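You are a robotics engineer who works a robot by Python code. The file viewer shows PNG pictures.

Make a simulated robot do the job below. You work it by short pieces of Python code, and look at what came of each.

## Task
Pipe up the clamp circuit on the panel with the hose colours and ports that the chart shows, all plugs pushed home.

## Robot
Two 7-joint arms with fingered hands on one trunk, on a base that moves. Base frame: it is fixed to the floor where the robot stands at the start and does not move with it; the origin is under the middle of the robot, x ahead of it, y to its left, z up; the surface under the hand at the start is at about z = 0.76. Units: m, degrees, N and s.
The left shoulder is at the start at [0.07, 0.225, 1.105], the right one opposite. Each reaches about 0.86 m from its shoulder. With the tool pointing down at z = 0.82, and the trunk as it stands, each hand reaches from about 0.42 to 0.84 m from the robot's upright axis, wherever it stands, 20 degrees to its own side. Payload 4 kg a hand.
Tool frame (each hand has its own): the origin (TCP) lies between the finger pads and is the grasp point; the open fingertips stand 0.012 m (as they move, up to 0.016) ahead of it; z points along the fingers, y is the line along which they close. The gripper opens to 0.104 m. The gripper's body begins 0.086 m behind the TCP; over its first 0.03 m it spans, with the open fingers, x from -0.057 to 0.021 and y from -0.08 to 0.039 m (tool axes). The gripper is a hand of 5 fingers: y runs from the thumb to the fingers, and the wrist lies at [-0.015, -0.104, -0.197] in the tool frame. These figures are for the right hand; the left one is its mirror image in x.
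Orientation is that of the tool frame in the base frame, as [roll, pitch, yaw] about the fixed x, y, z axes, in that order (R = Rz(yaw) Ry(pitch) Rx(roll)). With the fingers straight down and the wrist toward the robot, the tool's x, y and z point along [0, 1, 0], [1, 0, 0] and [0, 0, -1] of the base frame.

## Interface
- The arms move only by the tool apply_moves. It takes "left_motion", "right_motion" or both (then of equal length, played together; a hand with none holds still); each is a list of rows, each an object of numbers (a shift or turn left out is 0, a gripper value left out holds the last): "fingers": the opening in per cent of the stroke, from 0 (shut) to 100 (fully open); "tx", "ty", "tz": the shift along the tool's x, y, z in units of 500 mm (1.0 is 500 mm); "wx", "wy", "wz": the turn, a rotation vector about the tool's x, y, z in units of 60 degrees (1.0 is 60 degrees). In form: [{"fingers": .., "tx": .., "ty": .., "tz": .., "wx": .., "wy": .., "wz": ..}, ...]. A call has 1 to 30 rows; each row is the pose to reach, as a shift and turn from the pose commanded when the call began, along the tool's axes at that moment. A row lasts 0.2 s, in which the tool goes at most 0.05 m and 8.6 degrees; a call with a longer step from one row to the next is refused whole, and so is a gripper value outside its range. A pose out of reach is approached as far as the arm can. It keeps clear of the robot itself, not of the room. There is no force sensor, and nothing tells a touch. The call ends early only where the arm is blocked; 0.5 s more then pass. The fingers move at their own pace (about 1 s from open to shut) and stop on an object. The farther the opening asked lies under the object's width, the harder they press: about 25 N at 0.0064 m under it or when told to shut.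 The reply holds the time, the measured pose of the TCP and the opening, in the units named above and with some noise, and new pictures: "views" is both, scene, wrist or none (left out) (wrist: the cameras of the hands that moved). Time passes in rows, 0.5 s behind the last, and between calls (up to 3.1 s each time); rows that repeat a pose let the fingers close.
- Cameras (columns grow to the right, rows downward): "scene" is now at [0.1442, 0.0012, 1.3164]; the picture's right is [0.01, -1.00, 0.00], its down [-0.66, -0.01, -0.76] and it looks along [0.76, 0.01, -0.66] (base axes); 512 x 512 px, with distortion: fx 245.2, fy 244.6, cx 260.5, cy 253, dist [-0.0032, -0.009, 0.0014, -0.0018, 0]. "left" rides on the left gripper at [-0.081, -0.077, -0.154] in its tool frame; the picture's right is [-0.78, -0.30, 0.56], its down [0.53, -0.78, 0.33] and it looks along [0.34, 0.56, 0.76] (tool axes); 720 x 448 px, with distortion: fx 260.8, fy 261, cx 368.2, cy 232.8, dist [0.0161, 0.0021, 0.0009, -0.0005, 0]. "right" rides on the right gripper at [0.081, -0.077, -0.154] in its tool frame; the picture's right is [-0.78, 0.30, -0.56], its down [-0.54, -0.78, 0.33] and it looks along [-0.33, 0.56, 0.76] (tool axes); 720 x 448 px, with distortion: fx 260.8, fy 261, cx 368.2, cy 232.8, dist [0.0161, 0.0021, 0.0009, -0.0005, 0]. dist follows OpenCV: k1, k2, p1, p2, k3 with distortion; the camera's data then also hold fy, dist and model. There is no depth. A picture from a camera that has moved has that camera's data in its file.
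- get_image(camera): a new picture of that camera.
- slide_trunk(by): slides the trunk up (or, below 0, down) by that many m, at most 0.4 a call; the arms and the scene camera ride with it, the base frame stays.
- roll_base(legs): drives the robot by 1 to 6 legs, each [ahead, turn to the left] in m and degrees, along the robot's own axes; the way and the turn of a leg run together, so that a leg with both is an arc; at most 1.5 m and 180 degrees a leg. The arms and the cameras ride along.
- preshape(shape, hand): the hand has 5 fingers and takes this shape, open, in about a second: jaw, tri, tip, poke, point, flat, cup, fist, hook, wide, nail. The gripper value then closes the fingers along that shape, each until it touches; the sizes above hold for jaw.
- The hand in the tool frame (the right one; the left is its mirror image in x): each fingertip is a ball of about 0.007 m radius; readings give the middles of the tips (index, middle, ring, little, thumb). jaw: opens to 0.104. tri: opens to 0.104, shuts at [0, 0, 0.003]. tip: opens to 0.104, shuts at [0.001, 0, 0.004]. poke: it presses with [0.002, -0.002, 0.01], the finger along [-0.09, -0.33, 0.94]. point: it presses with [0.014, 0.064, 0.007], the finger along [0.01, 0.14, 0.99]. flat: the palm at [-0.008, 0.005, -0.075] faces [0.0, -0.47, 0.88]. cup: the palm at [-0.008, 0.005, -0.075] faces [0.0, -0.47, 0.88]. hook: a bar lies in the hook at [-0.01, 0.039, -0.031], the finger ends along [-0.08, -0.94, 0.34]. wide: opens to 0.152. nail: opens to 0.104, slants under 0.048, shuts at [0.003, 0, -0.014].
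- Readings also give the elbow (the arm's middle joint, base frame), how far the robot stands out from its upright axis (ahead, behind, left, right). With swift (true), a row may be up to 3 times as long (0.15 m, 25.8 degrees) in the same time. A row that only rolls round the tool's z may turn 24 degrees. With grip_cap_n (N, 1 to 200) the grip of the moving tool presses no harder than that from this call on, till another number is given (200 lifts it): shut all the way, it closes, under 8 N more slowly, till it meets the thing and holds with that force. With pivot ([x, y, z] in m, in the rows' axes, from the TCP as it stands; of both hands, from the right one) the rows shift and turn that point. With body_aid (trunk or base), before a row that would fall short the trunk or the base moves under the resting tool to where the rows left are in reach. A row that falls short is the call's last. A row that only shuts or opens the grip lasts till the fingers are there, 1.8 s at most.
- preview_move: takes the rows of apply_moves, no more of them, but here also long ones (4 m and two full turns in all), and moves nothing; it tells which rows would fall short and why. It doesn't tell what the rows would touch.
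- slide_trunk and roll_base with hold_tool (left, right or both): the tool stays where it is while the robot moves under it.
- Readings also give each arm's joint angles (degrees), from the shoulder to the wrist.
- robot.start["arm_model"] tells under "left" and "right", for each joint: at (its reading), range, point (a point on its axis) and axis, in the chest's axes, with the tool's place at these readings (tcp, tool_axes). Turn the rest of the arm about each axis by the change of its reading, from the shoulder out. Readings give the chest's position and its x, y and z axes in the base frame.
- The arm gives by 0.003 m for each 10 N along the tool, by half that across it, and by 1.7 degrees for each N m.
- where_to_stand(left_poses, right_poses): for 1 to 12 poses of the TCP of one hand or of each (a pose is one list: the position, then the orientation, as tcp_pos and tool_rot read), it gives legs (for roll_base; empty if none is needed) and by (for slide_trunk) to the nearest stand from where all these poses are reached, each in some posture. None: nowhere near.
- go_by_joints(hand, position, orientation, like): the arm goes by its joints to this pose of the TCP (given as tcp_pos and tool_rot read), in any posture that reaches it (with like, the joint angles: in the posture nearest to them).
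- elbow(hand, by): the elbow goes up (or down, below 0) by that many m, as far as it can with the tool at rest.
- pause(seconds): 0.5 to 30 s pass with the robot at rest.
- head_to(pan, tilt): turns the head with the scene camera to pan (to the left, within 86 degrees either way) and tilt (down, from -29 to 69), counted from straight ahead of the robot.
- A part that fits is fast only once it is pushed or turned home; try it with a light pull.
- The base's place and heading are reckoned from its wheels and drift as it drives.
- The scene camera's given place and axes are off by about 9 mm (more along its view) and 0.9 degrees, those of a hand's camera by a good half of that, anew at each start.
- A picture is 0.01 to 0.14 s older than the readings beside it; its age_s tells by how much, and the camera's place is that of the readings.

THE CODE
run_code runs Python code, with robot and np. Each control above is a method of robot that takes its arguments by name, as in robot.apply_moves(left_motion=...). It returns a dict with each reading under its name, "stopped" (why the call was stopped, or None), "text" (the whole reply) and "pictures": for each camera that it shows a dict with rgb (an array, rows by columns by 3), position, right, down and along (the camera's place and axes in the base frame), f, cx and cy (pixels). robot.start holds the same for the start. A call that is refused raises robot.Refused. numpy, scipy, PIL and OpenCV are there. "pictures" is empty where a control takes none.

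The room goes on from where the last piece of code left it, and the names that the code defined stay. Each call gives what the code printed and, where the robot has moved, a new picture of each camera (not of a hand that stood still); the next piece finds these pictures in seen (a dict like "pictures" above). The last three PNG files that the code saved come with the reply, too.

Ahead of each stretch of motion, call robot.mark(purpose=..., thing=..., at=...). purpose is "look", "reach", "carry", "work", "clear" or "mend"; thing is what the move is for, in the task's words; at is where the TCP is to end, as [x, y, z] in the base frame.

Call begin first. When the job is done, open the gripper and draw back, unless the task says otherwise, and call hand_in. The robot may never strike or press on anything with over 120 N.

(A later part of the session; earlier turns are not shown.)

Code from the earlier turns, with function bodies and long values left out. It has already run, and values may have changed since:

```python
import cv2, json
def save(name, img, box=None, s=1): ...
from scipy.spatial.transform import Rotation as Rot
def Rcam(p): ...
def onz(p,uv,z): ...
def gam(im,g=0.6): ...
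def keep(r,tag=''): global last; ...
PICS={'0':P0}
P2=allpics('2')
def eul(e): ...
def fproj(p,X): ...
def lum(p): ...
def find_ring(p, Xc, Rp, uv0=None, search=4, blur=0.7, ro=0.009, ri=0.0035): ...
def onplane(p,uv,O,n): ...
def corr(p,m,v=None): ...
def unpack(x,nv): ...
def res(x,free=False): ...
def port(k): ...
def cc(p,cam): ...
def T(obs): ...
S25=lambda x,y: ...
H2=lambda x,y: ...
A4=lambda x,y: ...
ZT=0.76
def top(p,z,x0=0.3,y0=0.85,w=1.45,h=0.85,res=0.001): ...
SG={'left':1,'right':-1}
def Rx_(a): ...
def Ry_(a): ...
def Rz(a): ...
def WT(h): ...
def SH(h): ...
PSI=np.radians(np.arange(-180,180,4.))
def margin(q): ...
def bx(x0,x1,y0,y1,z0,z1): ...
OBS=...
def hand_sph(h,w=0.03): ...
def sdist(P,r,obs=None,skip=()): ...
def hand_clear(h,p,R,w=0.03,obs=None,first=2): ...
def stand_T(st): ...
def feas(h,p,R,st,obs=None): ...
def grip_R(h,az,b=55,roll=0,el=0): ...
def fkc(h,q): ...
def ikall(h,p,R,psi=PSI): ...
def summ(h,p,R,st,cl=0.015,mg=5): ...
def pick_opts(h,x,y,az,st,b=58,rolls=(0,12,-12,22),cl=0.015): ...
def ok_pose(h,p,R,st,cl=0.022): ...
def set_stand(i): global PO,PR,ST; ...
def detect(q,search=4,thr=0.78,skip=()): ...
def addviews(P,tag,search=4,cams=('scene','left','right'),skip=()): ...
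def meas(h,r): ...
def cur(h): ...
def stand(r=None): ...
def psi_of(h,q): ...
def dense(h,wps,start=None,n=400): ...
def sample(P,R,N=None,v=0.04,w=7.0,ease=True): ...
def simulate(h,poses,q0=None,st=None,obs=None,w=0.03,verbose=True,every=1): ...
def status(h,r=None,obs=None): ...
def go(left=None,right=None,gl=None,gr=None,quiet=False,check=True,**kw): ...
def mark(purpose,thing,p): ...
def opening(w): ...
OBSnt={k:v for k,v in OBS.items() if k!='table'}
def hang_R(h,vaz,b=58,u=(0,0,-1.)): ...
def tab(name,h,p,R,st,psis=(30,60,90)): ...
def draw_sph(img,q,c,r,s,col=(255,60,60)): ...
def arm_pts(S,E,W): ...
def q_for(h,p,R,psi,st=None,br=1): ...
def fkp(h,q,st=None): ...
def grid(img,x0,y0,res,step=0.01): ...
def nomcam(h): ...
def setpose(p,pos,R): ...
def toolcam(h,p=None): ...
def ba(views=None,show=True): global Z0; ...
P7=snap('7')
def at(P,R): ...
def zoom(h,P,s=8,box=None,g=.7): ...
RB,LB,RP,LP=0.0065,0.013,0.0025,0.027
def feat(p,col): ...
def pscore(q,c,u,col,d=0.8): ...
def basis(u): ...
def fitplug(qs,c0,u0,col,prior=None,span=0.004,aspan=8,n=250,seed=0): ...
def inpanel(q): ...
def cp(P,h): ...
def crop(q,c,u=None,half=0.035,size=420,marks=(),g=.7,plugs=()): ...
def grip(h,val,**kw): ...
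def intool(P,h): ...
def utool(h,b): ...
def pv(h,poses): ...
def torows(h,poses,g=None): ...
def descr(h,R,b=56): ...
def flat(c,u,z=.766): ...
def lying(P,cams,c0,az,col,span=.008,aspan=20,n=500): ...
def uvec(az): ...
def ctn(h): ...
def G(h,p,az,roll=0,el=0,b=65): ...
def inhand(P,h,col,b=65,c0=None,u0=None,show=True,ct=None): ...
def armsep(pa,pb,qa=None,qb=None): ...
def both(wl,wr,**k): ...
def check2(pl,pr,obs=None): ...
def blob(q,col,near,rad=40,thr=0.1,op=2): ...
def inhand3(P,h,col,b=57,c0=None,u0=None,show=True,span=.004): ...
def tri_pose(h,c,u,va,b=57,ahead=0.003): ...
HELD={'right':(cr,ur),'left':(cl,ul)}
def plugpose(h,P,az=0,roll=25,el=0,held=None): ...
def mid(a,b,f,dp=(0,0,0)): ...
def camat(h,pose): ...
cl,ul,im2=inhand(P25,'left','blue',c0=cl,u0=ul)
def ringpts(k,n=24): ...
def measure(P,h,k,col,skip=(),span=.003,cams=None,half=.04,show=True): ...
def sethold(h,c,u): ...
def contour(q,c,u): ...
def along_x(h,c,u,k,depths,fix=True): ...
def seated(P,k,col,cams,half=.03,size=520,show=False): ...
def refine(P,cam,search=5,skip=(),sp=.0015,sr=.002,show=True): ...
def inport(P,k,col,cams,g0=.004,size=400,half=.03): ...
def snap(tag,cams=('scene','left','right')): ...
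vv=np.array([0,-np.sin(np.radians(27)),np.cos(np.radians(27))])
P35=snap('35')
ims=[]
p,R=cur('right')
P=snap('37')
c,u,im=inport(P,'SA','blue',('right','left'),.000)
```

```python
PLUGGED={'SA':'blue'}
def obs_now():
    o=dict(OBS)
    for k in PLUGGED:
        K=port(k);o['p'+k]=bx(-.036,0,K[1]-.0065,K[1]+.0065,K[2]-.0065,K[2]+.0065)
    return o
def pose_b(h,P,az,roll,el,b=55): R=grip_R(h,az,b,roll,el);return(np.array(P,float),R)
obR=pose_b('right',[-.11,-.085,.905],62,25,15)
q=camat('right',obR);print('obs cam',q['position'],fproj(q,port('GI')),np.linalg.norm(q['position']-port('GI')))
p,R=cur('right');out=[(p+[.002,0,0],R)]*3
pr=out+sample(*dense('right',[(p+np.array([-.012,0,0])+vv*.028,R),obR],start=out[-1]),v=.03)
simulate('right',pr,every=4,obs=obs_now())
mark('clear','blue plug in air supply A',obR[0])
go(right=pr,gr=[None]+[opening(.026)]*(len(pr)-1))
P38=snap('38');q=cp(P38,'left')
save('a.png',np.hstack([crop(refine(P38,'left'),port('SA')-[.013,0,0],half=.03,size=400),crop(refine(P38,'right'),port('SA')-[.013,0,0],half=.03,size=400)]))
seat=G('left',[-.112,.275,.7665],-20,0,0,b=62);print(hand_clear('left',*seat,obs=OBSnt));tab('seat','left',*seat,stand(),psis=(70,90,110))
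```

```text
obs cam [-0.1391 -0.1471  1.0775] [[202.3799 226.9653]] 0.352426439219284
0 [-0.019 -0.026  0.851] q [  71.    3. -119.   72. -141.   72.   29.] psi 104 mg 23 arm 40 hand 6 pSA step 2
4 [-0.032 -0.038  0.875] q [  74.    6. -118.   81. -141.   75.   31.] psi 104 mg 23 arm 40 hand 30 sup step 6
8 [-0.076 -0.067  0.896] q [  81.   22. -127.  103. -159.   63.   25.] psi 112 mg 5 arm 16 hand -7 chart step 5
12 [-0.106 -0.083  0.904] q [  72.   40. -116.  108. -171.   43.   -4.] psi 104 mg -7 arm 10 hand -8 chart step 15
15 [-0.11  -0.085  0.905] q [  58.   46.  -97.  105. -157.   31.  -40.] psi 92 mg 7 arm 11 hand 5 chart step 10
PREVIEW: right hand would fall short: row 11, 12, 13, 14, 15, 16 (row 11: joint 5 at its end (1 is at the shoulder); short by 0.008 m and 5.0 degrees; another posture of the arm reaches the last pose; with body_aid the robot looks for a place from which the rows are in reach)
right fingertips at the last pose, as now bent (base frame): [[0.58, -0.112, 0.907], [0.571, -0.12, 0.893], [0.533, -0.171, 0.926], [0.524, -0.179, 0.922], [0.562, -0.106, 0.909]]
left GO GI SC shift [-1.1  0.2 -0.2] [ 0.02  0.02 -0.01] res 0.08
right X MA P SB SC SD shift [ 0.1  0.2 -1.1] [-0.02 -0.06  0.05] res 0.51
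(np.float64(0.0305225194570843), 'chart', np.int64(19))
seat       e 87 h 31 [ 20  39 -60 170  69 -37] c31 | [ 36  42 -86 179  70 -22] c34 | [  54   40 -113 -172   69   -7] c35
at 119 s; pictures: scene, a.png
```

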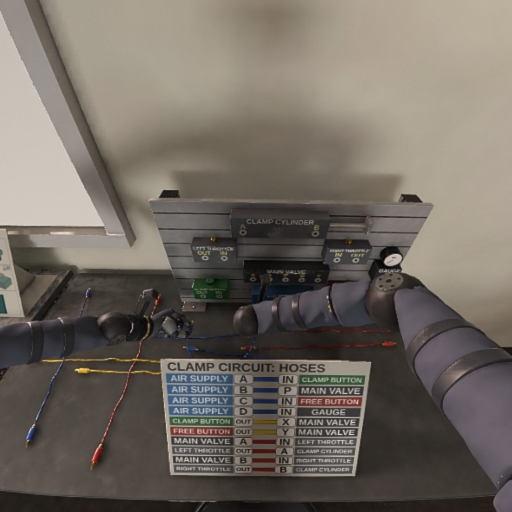

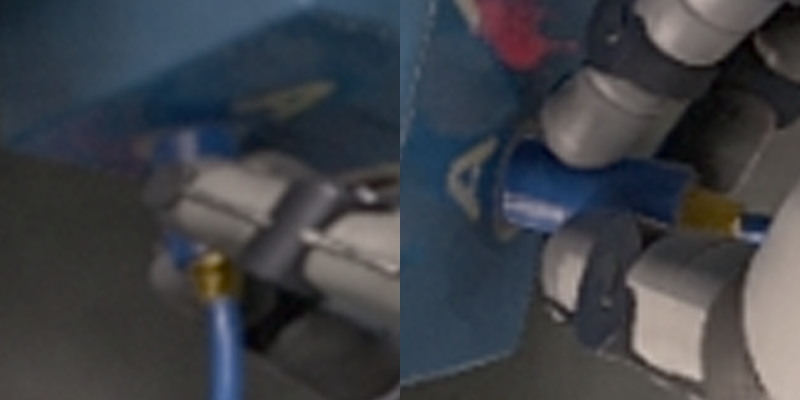

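```python
import itertools
def cambox(h,pose,q,hs,back,s=10,r=45):
    t,Rc=nomcam(h);C_=pose[0]+pose[1]@t;Rw=pose[1]@Rc;cs=np.array(list(itertools.product([-1,1],repeat=3)))
    X=C_+(cs*hs+[0,0,-back])@Rw.T;uv=fproj(q,X);c=uv.mean(0);M=np.array([[s,0,r*s/2-s*c[0]],[0,s,r*s/2-s*c[1]]],float)
    img=cv2.warpAffine(gam(q['rgb'],.5),M,(r*s,r*s),flags=cv2.INTER_CUBIC);p=(uv*s+M[:,2]).astype(int)
    for i in range(8):
        for j in range(i):
            if np.abs(cs[i]-cs[j]).sum()==2: cv2.line(img,tuple(p[i]),tuple(p[j]),(0,255,0),1,cv2.LINE_AA)
    return img
hs=np.array([.014,.011,.011]);back=.012
pr2=(np.array([0.5892,-0.1612,1.407]),eul([180,0,90]));pl2=(np.array([0.4168,0.3558,1.4628]),eul([180,0.1,90.1]))
q2=cc(P2['scene'],'scene');t,Rc=nomcam('left');p6=P7['left'];R6=Rcam(p6)@Rc.T
save('a.png',np.hstack([cambox('right',pr2,q2,hs,back),cambox('left',pl2,q2,hs,back,s=6,r=75),cambox('left',(p6['position']-R6@t,R6),cc(P7['scene'],'scene'),hs,back)]))
```

```text
at 119 s; pictures: a.png
```

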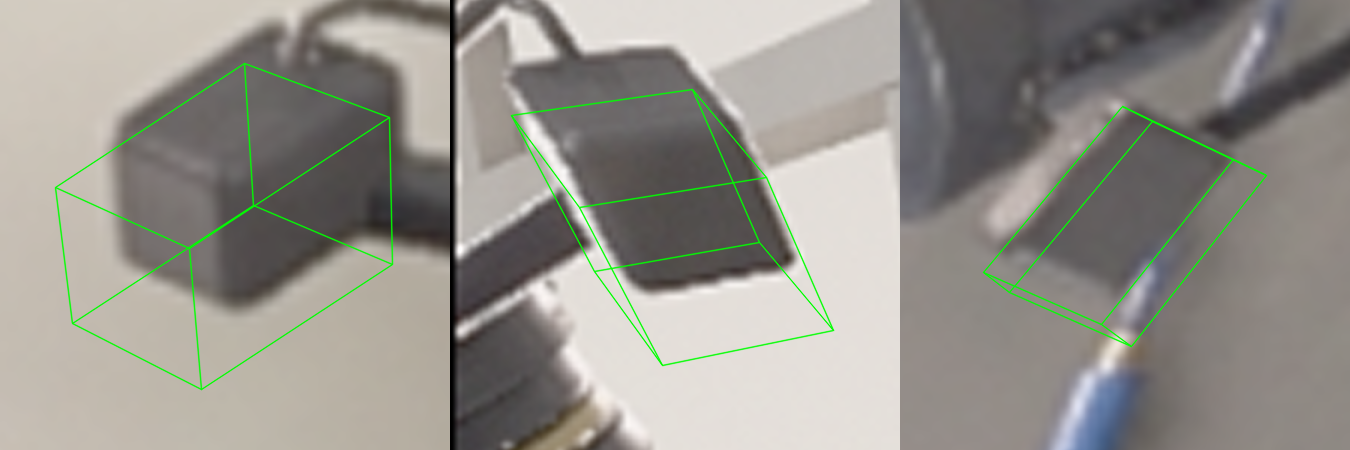

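```python
SHAPE={'left':'nail','right':'tri'}
def hand_sph(h,w=0.03,shape=None):
    shape=shape or SHAPE[h];a=np.array([0,.6017,.7987]);W=WT('right');al=np.array([-.3345,.5564,.7605]);ri=np.array([-.7766,.2943,-.557]);cam=np.array([.081,-.077,-.154])-0.016*al
    if shape=='nail': F=[[.0025,w/2+.007,-.015,.007],[.0025,-w/2-.007,-.015,.0075],[.004,w/2+.022,-.024,.011],[.008,w/2+.03,-.045,.012],[.002,-w/2-.028,-.026,.012],[0,-.045,-.06,.016]]
    else: F=[[.008*(shape=='tri'),w/2+.007,.003,.007],[0,-w/2-.007,.003,.0075],[.009*(shape=='tri')+.001,w/2+.014,-.015,.011],[.008,w/2+.024,-.038,.012],[0,-w/2-.014,-.02,.012],[0,-.036,-.058,.016]]
    M=[[-.009,w/2+.007,.004,.007],[-.009,w/2+.014,-.015,.011],[-.009,w/2+.024,-.038,.012]] if shape=='tri' else [[-.009,-.004,-.048,.007],[-.009,.009,-.035,.01],[-.01,.032,-.036,.011]]
    S_=np.array(F+M+[[.012,.036,-.08,.013],[0,-.04,-.09,.022],[-.027,.029,-.04,.01],[-.026,.004,-.041,.01],[-.042,.025,-.05,.01],[-.038,.002,-.048,.01],
       [-.012,.012,-.09,.028],[-.04,.015,-.085,.019],[-.015,-.022,-.105,.035],[*(W+.1*a),.036],[*(W+.05*a),.036],[*W,.04],[*(cam+.005*ri),.015],[*(cam-.005*ri),.015],[*(cam*.65+.35*(W+.04*a)),.012],[*(cam*.35+.65*(W+.04*a)),.014]])
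    if h=='left': S_[:,0]*=-1
    return S_
_go=go
def go(left=None,right=None,gl=None,gr=None,hmin=0.003,amin=0.008,obs=None,w=0.025,**kw):
    obs=obs or obs_now();sims={}
    for h,P in(('left',left),('right',right)):
        if P is None: continue
        o=simulate(h,P,obs=obs,w=w,verbose=False)
        if o is None: print('GATE unreachable',h);return False
        sims[h]=o;hc=[x[3] for x in o];ac=[x[2] for x in o]
        if min(hc)<hmin or min(ac)<amin:
            i=int(np.argmin(hc));print('GATE',h,'hand %.0f at row %d'%(min(hc)*1e3,i),hand_clear(h,*P[i],w,obs)[1:],'arm %.0f at row %d'%(min(ac)*1e3,int(np.argmin(ac))));return False
    n=max(len(P) for P in(left,right) if P is not None);sep=9
    for i in range(n):
        pq={h:((P[min(i,len(P)-1)],sims[h][min(i,len(P)-1)][0]) if P is not None else(cur(h),np.array(last[h+'_joint angles']))) for h,P in(('left',left),('right',right))}
        sep=min(sep,armsep(pq['left'][0],pq['right'][0],pq['left'][1],pq['right'][1]))
    if sep<kw.pop('smin',0.02): print('GATE arms %.0f'%(sep*1e3));return False
    return _go(left,right,gl,gr,**kw)
def robust(h,pose,st=None,psis=(75,90,105,120)):
    """best-case joint margin, and arm clearance over the likely elbow places"""
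    f=feas(h,*pose,st or stand(),obs_now())
    if f is None: return None
    q,m_,c,E=f;idx=[np.argmin(np.abs(np.degrees(PSI)-p)) for p in psis];ok=[i for i in idx if m_[i,1]>8]
    if len(ok)<2 or q[0,0,3]<25: return None
    return min(c[i] for i in ok),min(abs(q[i,1,5]) for i in ok),q[ok[len(ok)//2],1]
def find_obs(h,k,other,near=None,n=2500,span=None,seed=0,b=55,zmin=.05):
    """pose of hand h whose camera sees port k from the side; other=(pose,q) of the working hand"""
    rg=np.random.default_rng(seed);K=port(k)-[.01,0,0];s=SG[h];near=near or cur(h);best=[];obs=obs_now()
    for _ in range(n):
        P=K+np.array([rg.uniform(-.2,-.06),s*rg.uniform(.12,.33),rg.uniform(-.12,.12)]);az=-s*rg.uniform(15,85);ro=rg.uniform(0,65);el=rg.uniform(-10,35)
        if P[2]<ZT+zmin: continue
        pose=pose_b(h,P,az,ro,el,b);q=camat(h,pose);v=q['position']-K;d=np.linalg.norm(v);uv=fproj(q,K)[0];ux=uv[0] if h=='right' else 736-uv[0]
        elv=np.degrees(np.arctan2(v[2],abs(v[1])));gz=np.degrees(np.arcsin(-v[0]/d))
        if not(90<ux<300 and 70<uv[1]<370 and elv<48 and 12<gz<45 and v@q['along']<0): continue
        if span and np.linalg.norm(P-K)>span: continue
        hc=hand_clear(h,*pose,.03,obs,first=0)[0]
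        if hc<.028: continue
        r=robust(h,pose)
        if r is None or r[0]<.025 or r[1]<22: continue
        a,b_=((pose,r[2]),other) if h=='left' else(other,(pose,r[2]));sep=armsep(a[0],b_[0],a[1],b_[1])
        if sep<.05: continue
        cost=d/.1+max(elv,15)/25+np.linalg.norm(P-near[0])/.25+Rot.from_matrix(pose[1]@near[1].T).magnitude()/1.2
        best.append((cost,pose,'P %s az %.0f roll %.0f el %.0f | d %.2f elev %.0f graze %.0f uv %s hand %.0f arm %.0f sep %.0f q %s'%(P.round(3),az,ro,el,d,elv,gz,uv.round(0),hc*1e3,r[0]*1e3,sep*1e3,r[2].round(0))))
    best.sort(key=lambda a:a[0]);print(len(best),best[0][2] if best else None)
    return best[0][1] if best else None
insL=G('left',port('GI')+[-.03,0,-.015],0,25,0,b=57);print(hand_clear('left',*G('left',port('GI')+[-.0145,0,0],0,25,0,b=57),.012));tab('GI','left',*insL,stand(),psis=(75,95,115))
obR=find_obs('right','GI',(insL,q_for('left',*insL,100)),n=6000)
```

```text
(np.float64(0.006897803364447494), 'lt', np.int64(22))
GI         e 83 h 22 [  54   25  -85 -153   79   -5] c29 | [  68   24 -106 -141   71    7] c57 | [  80   18 -126 -131   62   18] c72
214 P [-0.111 -0.022  0.861] az 51 roll 39 el -9 | d 0.23 elev 46 graze 15 uv [108. 234.] hand 41 arm 39 sep 87 q [  76.   23. -115.   89. -117.   46.  -38.]
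at 119 s; pictures: none, as the robot has not moved
```

```python
def obs_now(hoses=False):
    o=dict(OBS)
    for k in PLUGGED:
        K=port(k);o['p'+k]=bx(-.036,0,K[1]-.0065,K[1]+.0065,K[2]-.0065,K[2]+.0065)
        if hoses: o['h'+k]=bx(-.125,-.03,K[1]-.012,K[1]+.012,.76,K[2])
    return o
import inspect
_fo=find_obs
def find_obs(*a,**k):
    global obs_now
    keep_=obs_now;obs_now=lambda hoses=True:keep_(True)
    try: return _fo(*a,**k)
    finally: obs_now=keep_
obR=find_obs('right','GI',(insL,q_for('left',*insL,100)),n=6000)
p,R=cur('right');out=[(p+[.002,0,0],R)]*3
pr=out+sample(*dense('right',[(p+np.array([-.012,0,0])+vv*.028,R),obR],start=out[-1]),v=.03)
simulate('right',pr,every=4,obs=obs_now())
mark('clear','blue plug in air supply A',obR[0])
print(go(right=pr,gr=[None]+[opening(.026)]*(len(pr)-1)))
P38=snap('38')
save('a.png',np.hstack([crop(refine(P38,'left'),port('SA')-[.013,0,0],half=.03,size=400),crop(refine(P38,'right'),port('SA')-[.013,0,0],half=.03,size=400)]))
```

```text
210 P [-0.158 -0.05   0.895] az 46 roll 58 el -6 | d 0.30 elev 36 graze 15 uv [107. 214.] hand 32 arm 39 sep 112 q [  76.   37. -114.  100. -101.   36.  -44.]
0 [-0.019 -0.026  0.851] q [  71.    3. -119.   72. -141.   72.   29.] psi 104 mg 23 arm 40 hand 7 pSA step 2
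4 [-0.032 -0.038  0.876] q [  74.    6. -118.   81. -141.   75.   31.] psi 104 mg 23 arm 40 hand 16 pSA step 6
8 [-0.093 -0.047  0.891] q [  78.   24. -117.  101. -139.   57.   14.] psi 104 mg 25 arm 47 hand 36 chart step 6
12 [-0.146 -0.05   0.895] q [  77.   35. -115.  102. -114.   38.  -27.] psi 104 mg 32 arm 58 hand 44 chart step 13
14 [-0.158 -0.05   0.895] q [  76.   37. -114.  100. -101.   36.  -44.] psi 104 mg 33 arm 60 hand 49 chart step 6
right at [-0.1584 -0.0502  0.8952] err [-0.4 -1.7 -0.2] [-0.  -0.2 -0.2] q [  84.   33. -125.   99.  -98.   28.  -41.] psi 114 arm 62 chart w 0.0261 z 1.306 t 123.2
True
left GO GI SB SD shift [-1.   0.3  0.3] [-0.05  0.01  0.03] res 0.08
right GO GI SB shift [-1.2  0.5 -0. ] [-0.    0.03  0.02] res 0.08
at 123 s; pictures: scene, right, a.png
```

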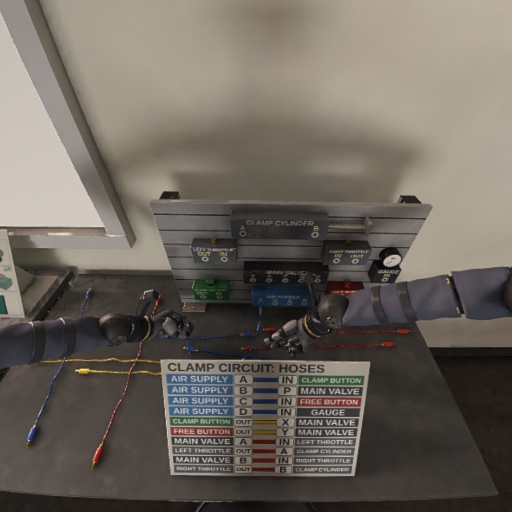

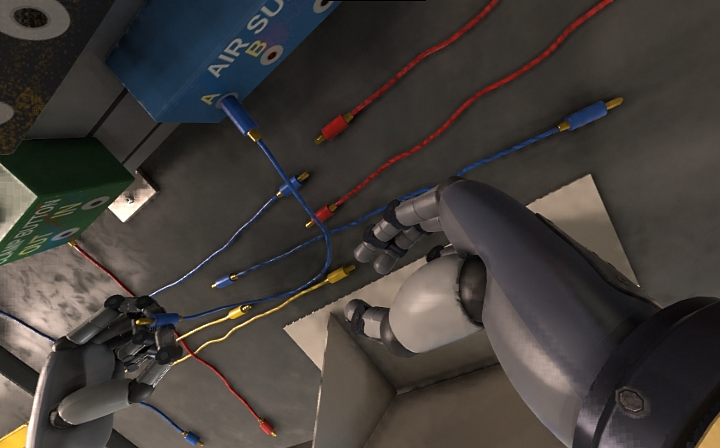

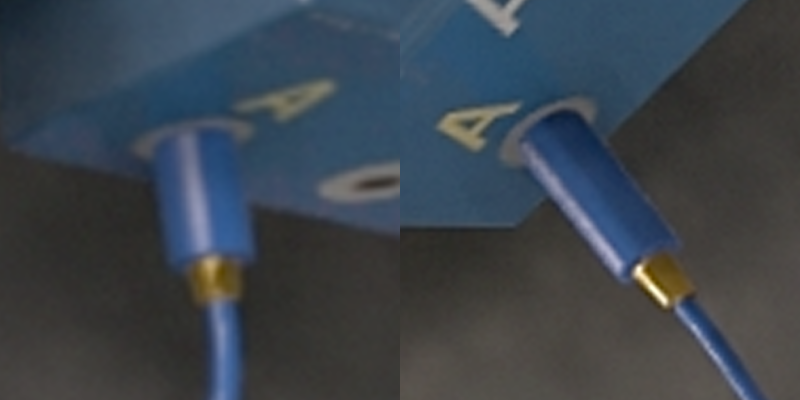

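```python
HELD['left']=(cl,ul)
c,u,im,qs=measure(P38,'left','GI','blue',skip=('SA',));sethold('left',c,u);print(HELD['left'],last['left_fingertips'][0],last['left_fingertips'][4])
def tippose(h,k,R,off):
    c,u=HELD[h];return (port(k)+np.array(off)-R@(c+(LP-RP)*u),R)
RL=grip_R('left',0,57,22);tg=tippose('left','GI',RL,[-.0085,0,0]);print('plug dir',RL@HELD['left'][1])
pl=sample(*dense('left',[mid(cur('left'),tg,.6,(-.018,0,.0)),tg]),v=.025,w=6.5);simulate('left',pl,every=4,obs=obs_now())
mark('carry','blue plug to clamp button IN',tg[0])
print(go(left=pl))
P39=snap('39');c,u,im2,qs=measure(P39,'left','GI','blue',skip=('SA',),half=.03);save('a.png',np.vstack([im,im2]))
```

```text
left GO GI SB SD shift [-1.   0.3  0.3] [-0.05  0.01  0.03] res 0.08
right GO GI SB shift [-1.2  0.5 -0. ] [-0.    0.03  0.02] res 0.08
tip-port mm [-94.1  62.2   7.8] az -29.1 el 54.1 vs held [ 0.8 -0.8 -3.4] [42.0, 53.0]
(array([-0.0049, -0.0032, -0.0088]), array([-0.9368,  0.0483, -0.3466])) [-0.0047, 0.0101, -0.0141] [-0.0029, -0.013, -0.0155]
plug dir [0.5969 0.3448 0.7245]
0 [-0.108  0.173  0.854] q [  62.   55. -105.   93. -128.   14.  -76.] psi 108 mg 36 arm 110 hand 57 gb step 10
4 [-0.092  0.147  0.852] q [  50.   50.  -90.  100. -157.   42.  -36.] psi 92 mg 7 arm 39 hand 25 chart step 8
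8 [-0.062  0.12   0.851] q [  57.   37.  -96.   96. -157.   66.  -10.] psi 88 mg 7 arm 14 hand 26 chart step 6
12 [-0.022  0.099  0.85 ] q [  62.   22.  -99.   81. -146.   77.    2.] psi 88 mg 18 arm 47 hand 21 lt step 2
left at [-0.0224  0.0988  0.8498] err [-0.2 -0.3  0.5] [-0.1  0.  -0.2] q [  51.   23.  -81.   81. -157.   82.   -8.] psi 71 arm 20 chart w 0.0075 z 1.305 t 126.2
True
left GO GI shift [-0.7  1.5 -2. ] [ 0.02  0.02 -0.03] res 0.1
right GO GI SB shift [-1.3  1.3 -0.7] [-0.01  0.03  0.  ] res 0.1
tip-port mm [ -1.4  -4.6 -10.7] az 10.4 el 49.2 vs held [  5.6  -5.5 -12.5] [31.0, 19.0]
at 126 s; pictures: scene, left, a.png
```

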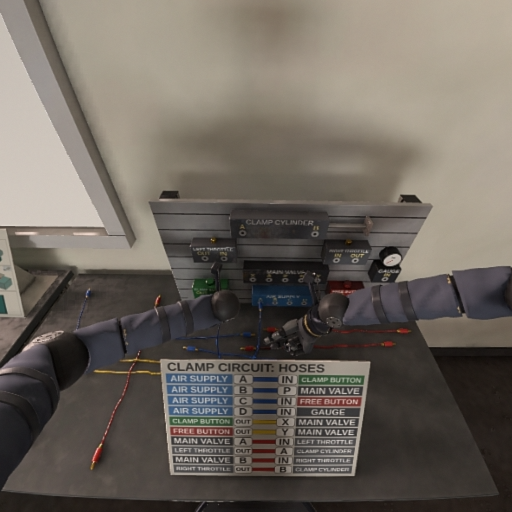

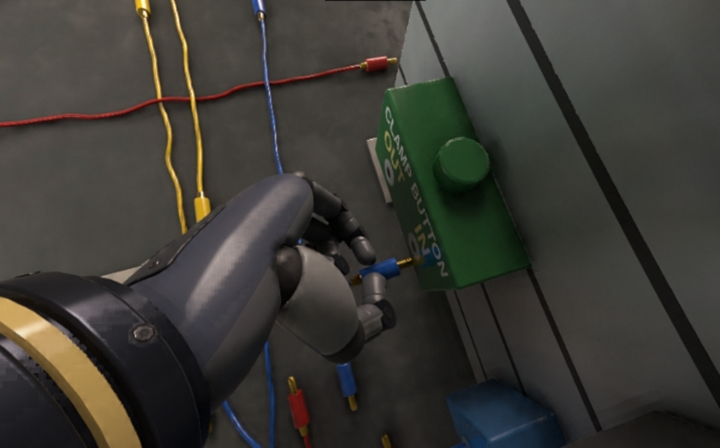

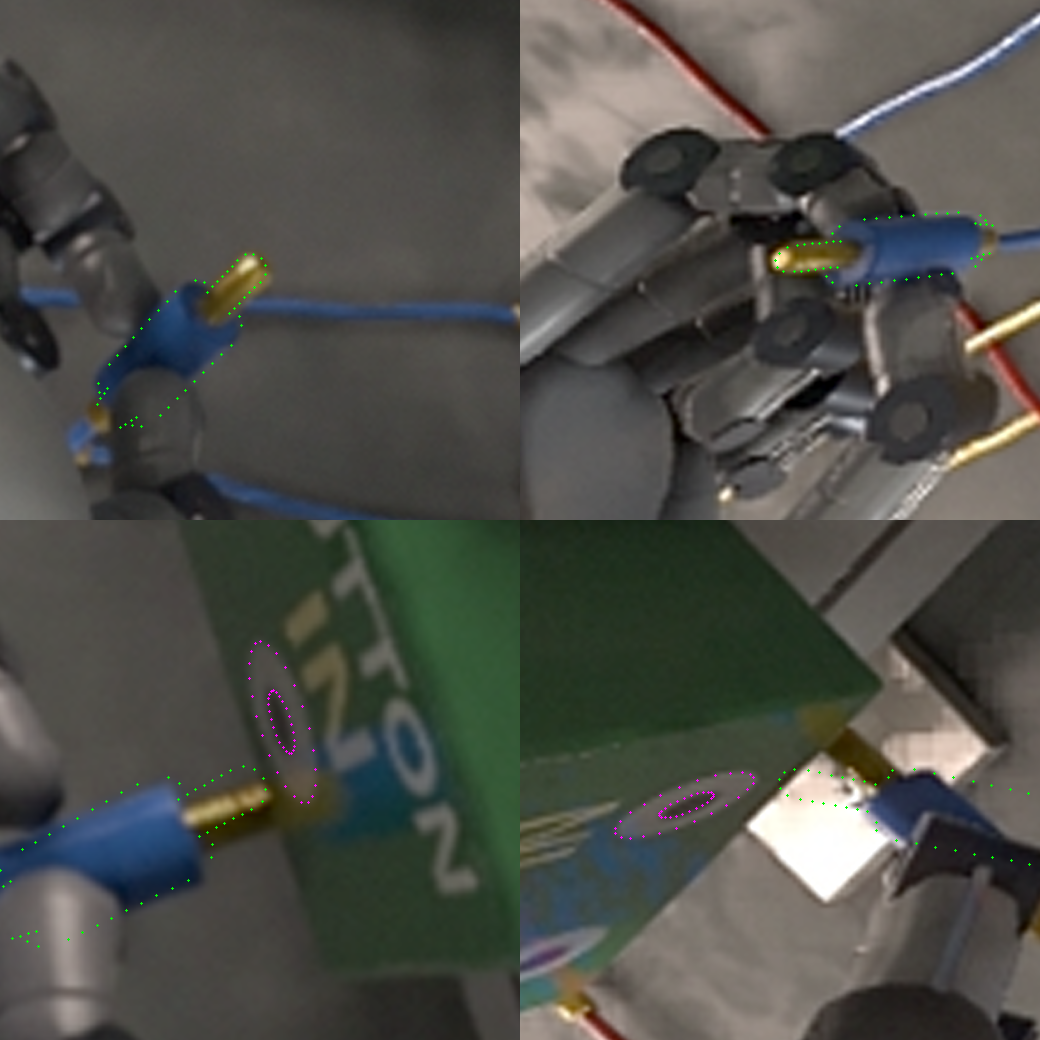

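```python
def nailheld(h,b): u=utool(h,b);return (np.array([-SG[h]*.003,-.0015,-.0135])+.0015*u,u)
HELD['left']=nailheld('left',62)
c,u,im2,qs=measure(P39,'left','GI','blue',skip=('SA',),half=.03,span=.004);sethold('left',c,u);print(HELD['left'],np.degrees(np.arctan2(-HELD['left'][1][0],HELD['left'][1][2])),last['left_fingertips'][0],last['left_fingertips'][4]);save('a.png',im2)
```

```text
left GO GI shift [-0.7  1.5 -2. ] [ 0.02  0.02 -0.03] res 0.1
right GO GI SB shift [-1.3  1.3 -0.7] [-0.01  0.03  0.  ] res 0.1
tip-port mm [  3.6  -7.3 -14. ] az 2.7 el 12.5 vs held [ 2.5 -2.4 -0.6] [38.0, 8.0]
(array([-0.0041, -0.0025, -0.007 ]), array([-0.9364, -0.0384,  0.3487])) 69.57635930512598 [-0.0033, 0.0092, -0.0137] [-0.0029, -0.013, -0.0155]
at 126 s; pictures: a.png
```

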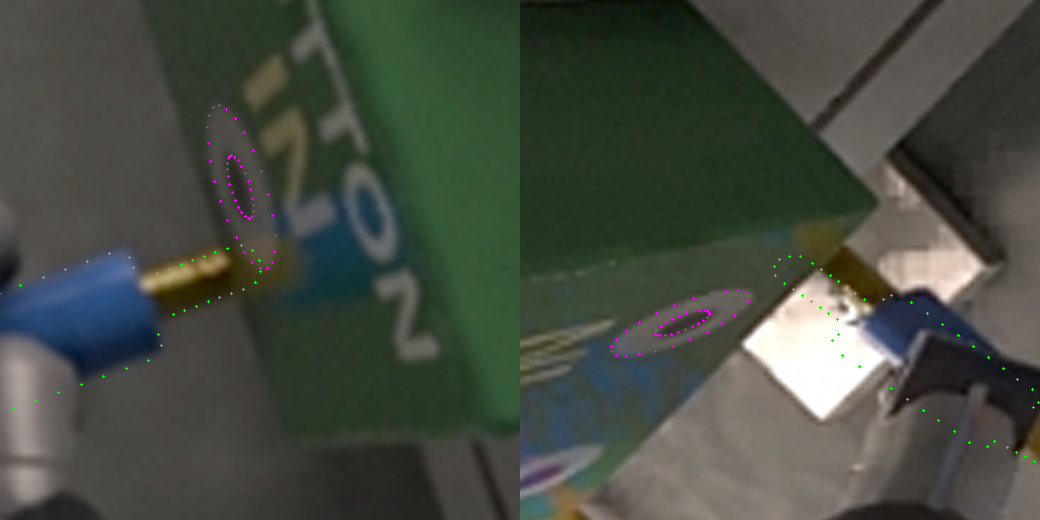

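```python
p,R=cur('left');mark('mend','blue plug to clamp button IN',p+[-.016,.008,.02])
pl=[(p+[-.004,0,0],R),(p+[-.011,0,0],R),(p+[-.016,.002,.004],R),(p+[-.017,.005,.012],R),(p+[-.017,.008,.019],R)]
print(go(left=pl,amin=0.0))
P40=snap('40');HELD['left']=nailheld('left',60);c,u,im2,qs=measure(P40,'left','GI','blue',skip=('SA',),half=.03,span=.005);sethold('left',c,u);print(HELD['left'],np.degrees(np.arctan2(-HELD['left'][1][0],HELD['left'][1][2])),last['left_fingertips'][0],last['left_fingertips'][4]);save('a.png',im2)
```

```text
left at [-0.0394  0.1068  0.8688] err [0.3 1.2 0.7] [-0.   0.  -0.2] q [  57.   27.  -89.   89. -152.   84.   -2.] psi 79 arm 39 chart w 0.0075 z 1.305 t 127.7
True
left GI shift [-1.6  1.  -0.5] [0.02 0.03 0.01] res 0.02
right GO GI SB shift [-1.2  1.   0. ] [-0.06  0.03 -0.  ] res 0.25
tip-port mm [-13.1   1.9  -0.6] az 4.4 el 6.8 vs held [ 2.7 -0.9 -5.3] [50.0, 35.0]
(array([-0.0026, -0.0011, -0.0047]), array([-0.906 ,  0.0263,  0.4226])) 64.99504334868776 [-0.0033, 0.0092, -0.0137] [-0.0029, -0.013, -0.0155]
at 128 s; pictures: scene, left, a.png
```

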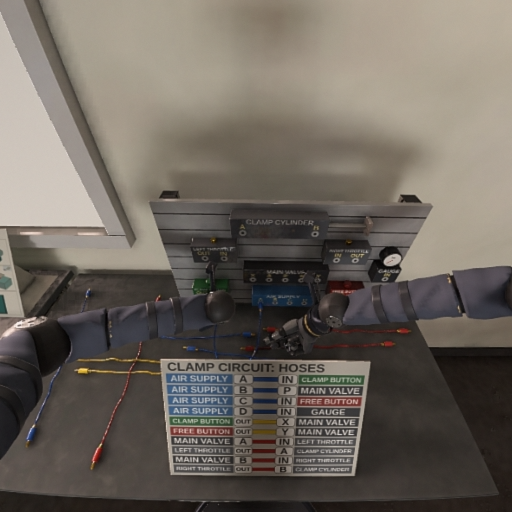

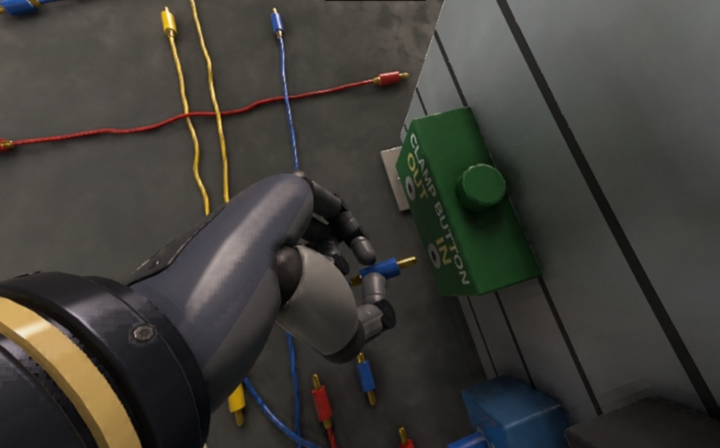

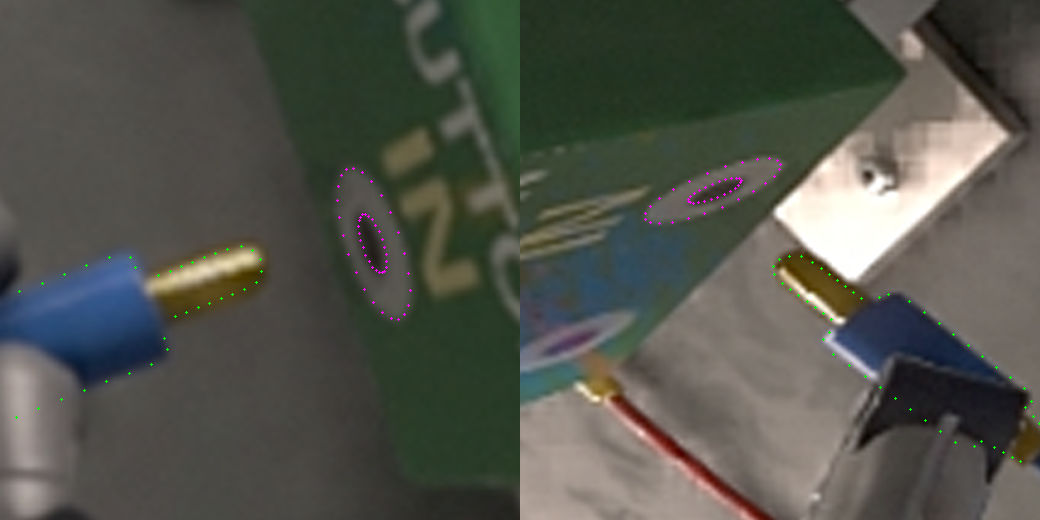

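```python
def enter_rows(h,k,c,u,depth=.009,n=7):
    """keep the hand's attitude; the pin's ball goes along the port's axis while the plug pivots level"""
    p,R=cur(h);K=port(k);rows=[];ex=np.array([1.,0,0])
    for xb,f in zip(np.r_[-.004,-.0015,.0003,np.linspace(.0015,depth-RP,n-3)],np.r_[0,0,.25,np.minimum(1,np.linspace(.6,1.4,n-3))]):
        uu=u*(1-f)+ex*f;uu/=np.linalg.norm(uu);rows.append((p+(K+xb*ex-(LP-RP)*uu)-c,R))
    return rows
p,R=cur('left');d=c+(LP-RP)*u-port('GI');tg=(p+np.array([-.0055,0,0])-d,R)
mark('work','blue plug into clamp button IN',port('GI')+[-.014,0,-.012])
go(left=[mid((p,R),tg,f) for f in(.3,.75,1)],quiet=True)
P41=snap('41',('left','right'));c,u,im,qs=measure(P41,'left','GI','blue',skip=('SA','GI'),half=.025,span=.003);sethold('left',c,u);print(HELD['left'])
d=c+(LP-RP)*u-port('GI')
if np.linalg.norm(d[1:])<.003:
    go(left=enter_rows('left','GI',c,u))
    P42=snap('42',('left','right'));c,u,im2=inport(P42,'GI','blue',('left','right'),.005,size=520,half=.025);im=np.vstack([im,im2]);print(last['left_fingertips'])
save('a.png',im)
```

```text
left no rings
right GO SB shift [-0.8  1.6 -1. ] [0.   0.03 0.01] res 0.02
tip-port mm [-1.6 -1.6  0.3] az 4.0 el 6.6 vs held [ 1.4 -1.8  0. ] [45.0, 30.0]
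(array([-0.0035, -0.0026, -0.0036]), array([-0.903 ,  0.021 ,  0.4291]))
left at [-0.019   0.1086  0.8724] err [ 0.3  0.7 -0. ] [-0.   0.   0.1] q [  58.   25.  -88.   84. -150.   82.   -5.] psi 79 arm 49 chart w 0.0002 z 1.305 t 130.4
left no rings
GI gap 4.9 az 2.3 el -6.1 centre off [-0.8  1.9] [3.0, 5.0]
[[-0.004, 0.0048, -0.0143], [0.0075, -0.0046, -0.0479], [0.0245, -0.0071, -0.0557], [0.0358, -0.0076, -0.0628], [-0.0016, -0.0074, -0.0156]]
at 130 s; pictures: scene, left, a.png
```

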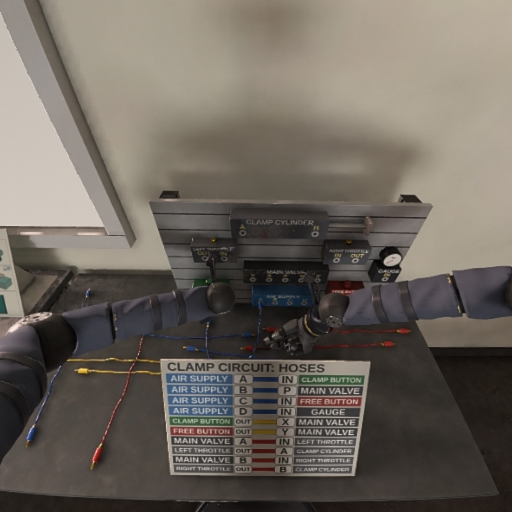

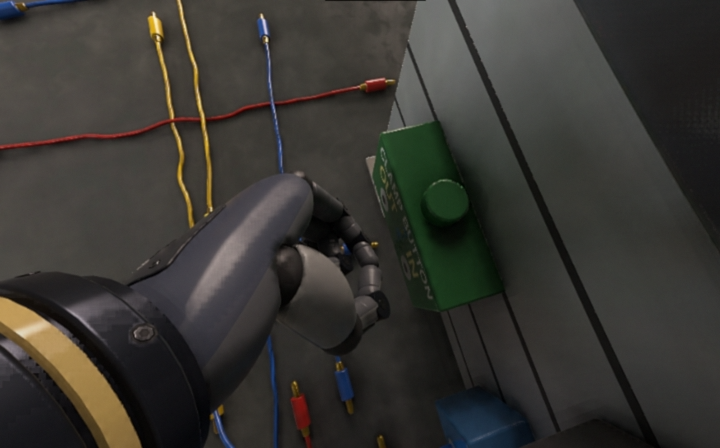

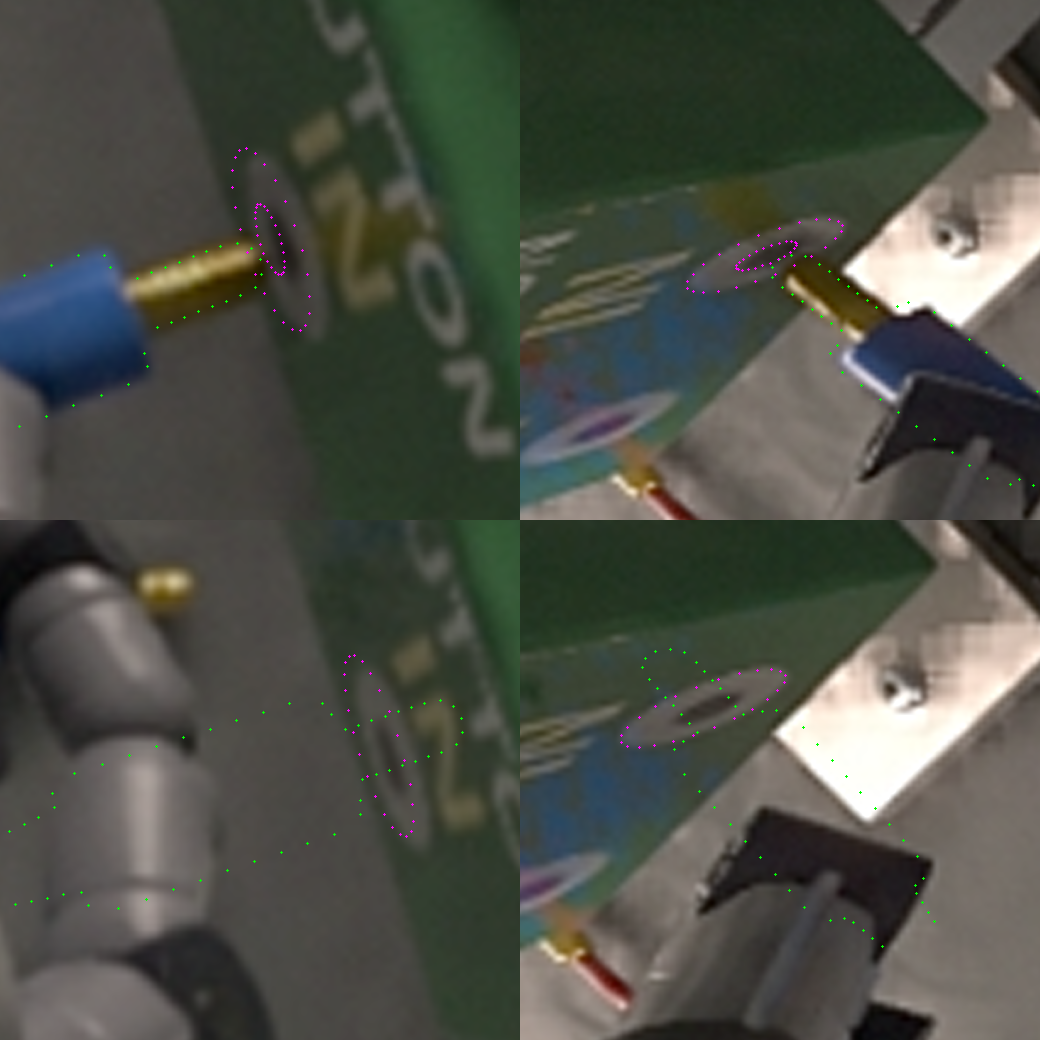

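```python
for t in('26','38','40'): addviews(PICS[t],t,search=5,cams=('left','right'),skip=('SA',))
ba()
P43=snap('43');qr=refine(P43,'right',skip=('SA',));ql=cp(P43,'left')
save('a.png',gam(P43['right']['rgb'],.7),(0,90,400,448),3)
```

```text
26 left 5; 26 right 6; 38 left 4; 38 right 3; 40 left 2; 40 right 3; ba med 0.22 out 2/540 Z0 0.8476 stand [ 0.6977 -0.0584] -14.74 tips [ 1.7 -0.1 -2.3  0.1 -1.9 -0.1  0.8  0.9]
  scene [-1.2 -0.5 -0.1] [-0.71  0.23 -0.89]
  left [-6.2  4.   1.9] [-0.74  0.1  -0.52]
  right [0.1 0.6 5.4] [-0.27  0.13  0.36]
right GO GI SB shift [-0.3  1.4 -0.1] [-0.07  0.01 -0.03] res 0.3
at 130 s; pictures: a.png
```

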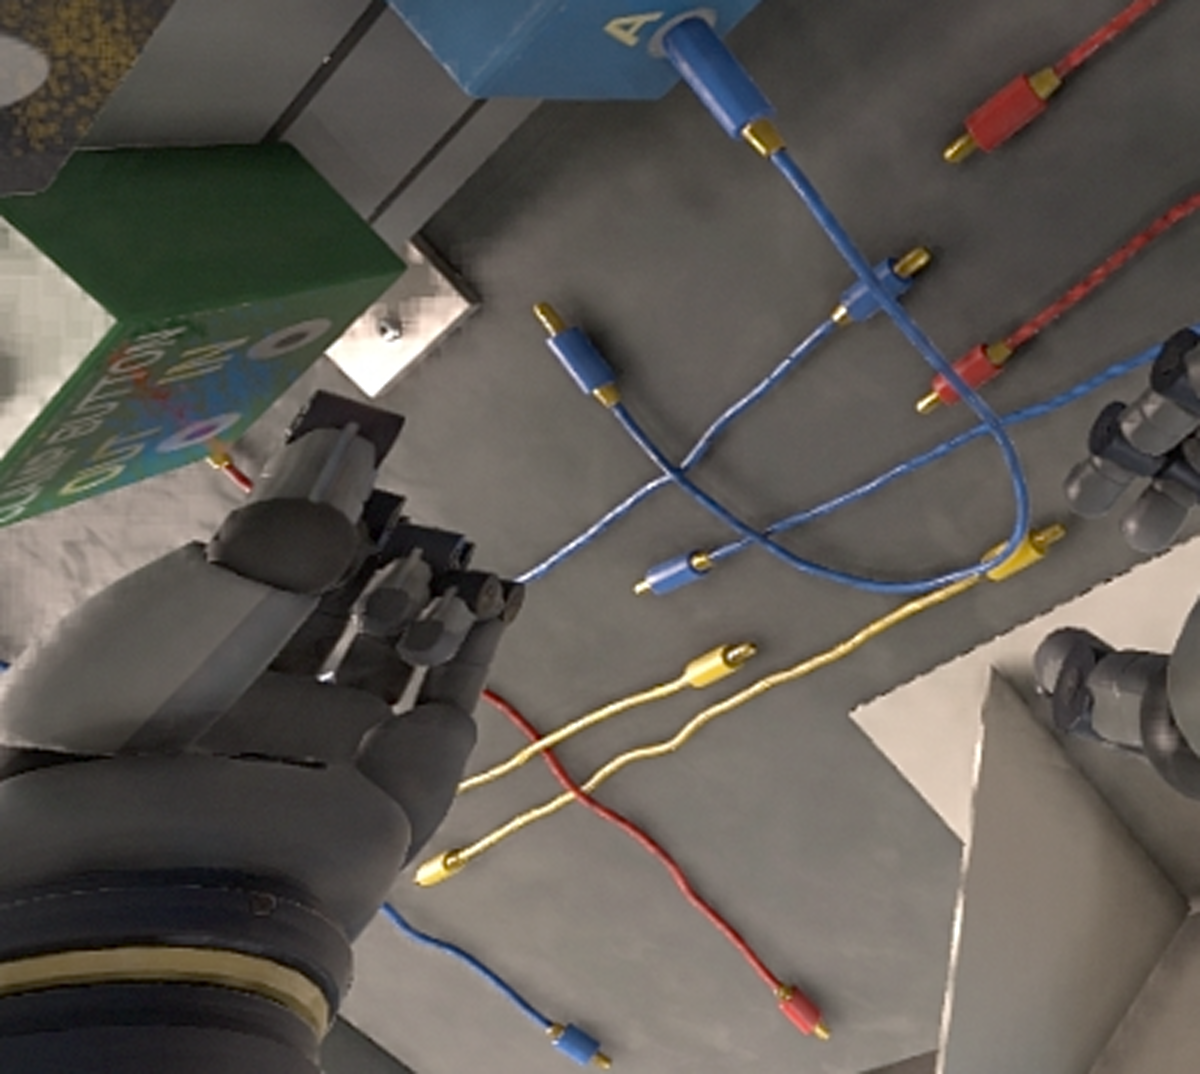

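```python
c0=onz(qr,(193,209.7),.766);t0=onz(qr,(181,193),.766);az=np.degrees(np.arctan2(*(t0-c0)[[1,0]]));print(c0,az)
c,u,s=fitplug([qr,ql],c0,uvec(az),'blue',prior=flat,span=.003,aspan=8);az=np.degrees(np.arctan2(u[1],u[0]));print(c,az,s)
cpl,azp=c,az
for b in(60,65,70):
    for ro in(0,10):
        g=G('left',[c[0],c[1],.7655],az,ro,0,b=b);print(b,ro,hand_clear('left',*g,.024,{k:v for k,v in obs_now().items() if k!='table'}));tab('pick','left',*g,stand(),psis=(85,100,115))
```

```text
[-0.0225  0.1495  0.766 ] -8.928783217846147
[-0.0226  0.1488  0.7661] -5.84997747386574 [np.float64(63.0), np.float64(30.0)]
60 0 (np.float64(0.012326170707130778), 'foot1', np.int64(2))
pick       e 54 h 12 [  50   11  -97 -163   77  -13] c-23 | [  57   10 -113 -151   74   -5] c-6 | [  63    6 -128 -139   69    1] c12
60 10 (np.float64(0.011356580166354855), 'foot1', np.int64(2))
pick       e 60 h 11 [  51   17  -95 -159   70  -12] c-6 | [  58   15 -111 -148   66   -4] c8 | [  65   11 -127 -138   61    3] c24
65 0 (np.float64(0.009887883098712545), 'gb', np.int64(22))
pick       e 52 h 10 [  51   11  -97 -158   77  -18] c-14 | [  58    9 -112 -146   74  -12] c4 | [  64    5 -127 -133   69   -6] c20
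65 10 (np.float64(0.003955778863184888), 'gb', np.int64(22))
pick       e 59 h  4 [  52   16  -94 -154   71  -18] c-1 | [  59   15 -110 -143   66  -11] c16 | [  66   11 -126 -132   61   -4] c33
70 0 (np.float64(0.0047981406687811305), 'gb', np.int64(21))
pick       e 49 h  5 [  52    9  -96 -154   78  -24] c-5 | [  59    8 -111 -141   74  -18] c12 | [  64    5 -127 -128   69  -13] c28
70 10 (np.float64(-0.0021827069295456275), 'gb', np.int64(22))
pick       e 56 h -2 [  53   15  -93 -149   71  -25] c6 | [  60   14 -110 -137   67  -18] c24 | [  67   10 -125 -126   61  -12] c41
at 130 s; pictures: none, as the robot has not moved
```

```python
def raise_elbow(h,psi):
    q=np.array(last[h+'_joint angles']);E0=fkp(h,q)[2];q1=q_for(h,*cur(h),psi);by=float(fkp(h,q1)[2][2]-E0[2]);print('elbow by',round(by,3))
    keep(robot.elbow(hand=h,by=round(by,3)));status(h)
gp=cpl-0.002*uvec(azp);gp[2]=.7652;g=G('left',gp,azp,3,0,b=63)
mark('mend','blue plug that fell',g[0])
raise_elbow('left',120)
wl=[G('left',gp+[-.012,-.004,.035],azp,6,0,b=63),g]
pl=sample(*dense('left',wl),v=.022,w=5);o=simulate('left',pl,every=2,obs={k:v for k,v in obs_now().items() if k!='table'})
```

```text
elbow by 0.12
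left at [-0.0196  0.1087  0.8724] err [0.2 1.7 0.1] [-0.   0.   0.2] q [  84.   17. -129.   84. -127.   64.   17.] psi 119 arm 86 chart w 0.0002 z 1.306 t 132.0
0 [-0.022  0.112  0.867] q [  84.   16. -129.   84. -127.   64.   17.] psi 120 mg 18 arm 82 hand 19 lt step 1
2 [-0.03   0.126  0.84 ] q [  80.   15. -130.   81. -129.   66.   13.] psi 120 mg 17 arm 66 hand 22 lt step 2
4 [-0.032  0.139  0.805] q [  75.   13. -131.   73. -131.   67.    7.] psi 120 mg 16 arm 50 hand 30 lt step 4
6 [-0.028  0.146  0.769] q [  69.    9. -131.   63. -132.   67.    2.] psi 120 mg 16 arm 33 hand 25 gb step 6
8 [-0.02   0.148  0.751] q [  66.    6. -131.   55. -132.   65.   -1.] psi 120 mg 16 arm 24 hand 10 gb step 3
at 132 s; pictures: scene
```

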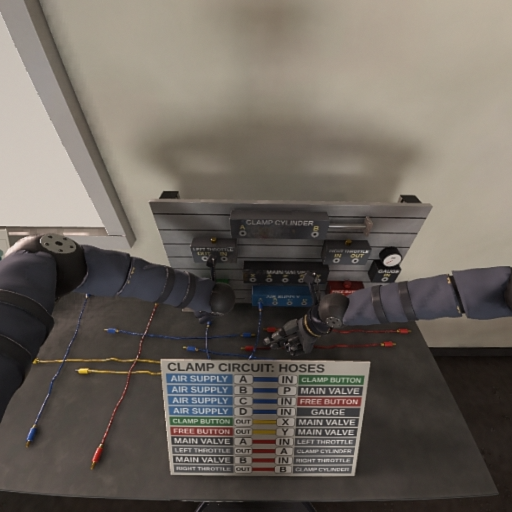

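```python
def nt(): return {k:v for k,v in obs_now().items() if k!='table'}
pl=sample(*dense('left',[G('left',gp+[-.010,-.003,.028],azp,5,0,b=63)]),v=.025,w=5)
ok=go(left=pl,gl=opening(.025),obs=nt())
if ok and psi_of('left',last['left_joint angles'])>105:
    ok=go(left=sample(*dense('left',[g]),v=.012),obs=nt());print(last['left_fingertips'])
    P44=snap('44');save('a.png',np.hstack([zoom('left',P44,5,(325,230,425,330)),crop(refine(P44,'right',skip=('SA',)),cpl,half=.04,size=500)]))
```

```text
left at [-0.0303  0.1443  0.779 ] err [-0.1  0.4  1.1] [ 0.2 -0.  -0.1] q [  68.   12. -124.   67. -137.   71.   -0.] psi 113 arm 32 chart w 0.0246 z 1.304 t 133.8
left at [-0.0202  0.1478  0.751 ] err [-1.   0.9  3.5] [0.2 0.  0. ] q [  64.    8. -125.   56. -137.   68.   -3.] psi 113 arm 17 chart w 0.0251 z 1.304 t 135.1
[[-0.0027, 0.0191, -0.0148], [0.0092, -0.004, -0.0474], [0.0247, -0.0068, -0.0567], [0.0366, -0.0094, -0.0623], [-0.0029, -0.0206, -0.0152]]
right GI SB shift [ 0.7  0.7 -0.6] [ 0.01 -0.   -0.05] res 0.04
at 135 s; pictures: scene, left, a.png
```

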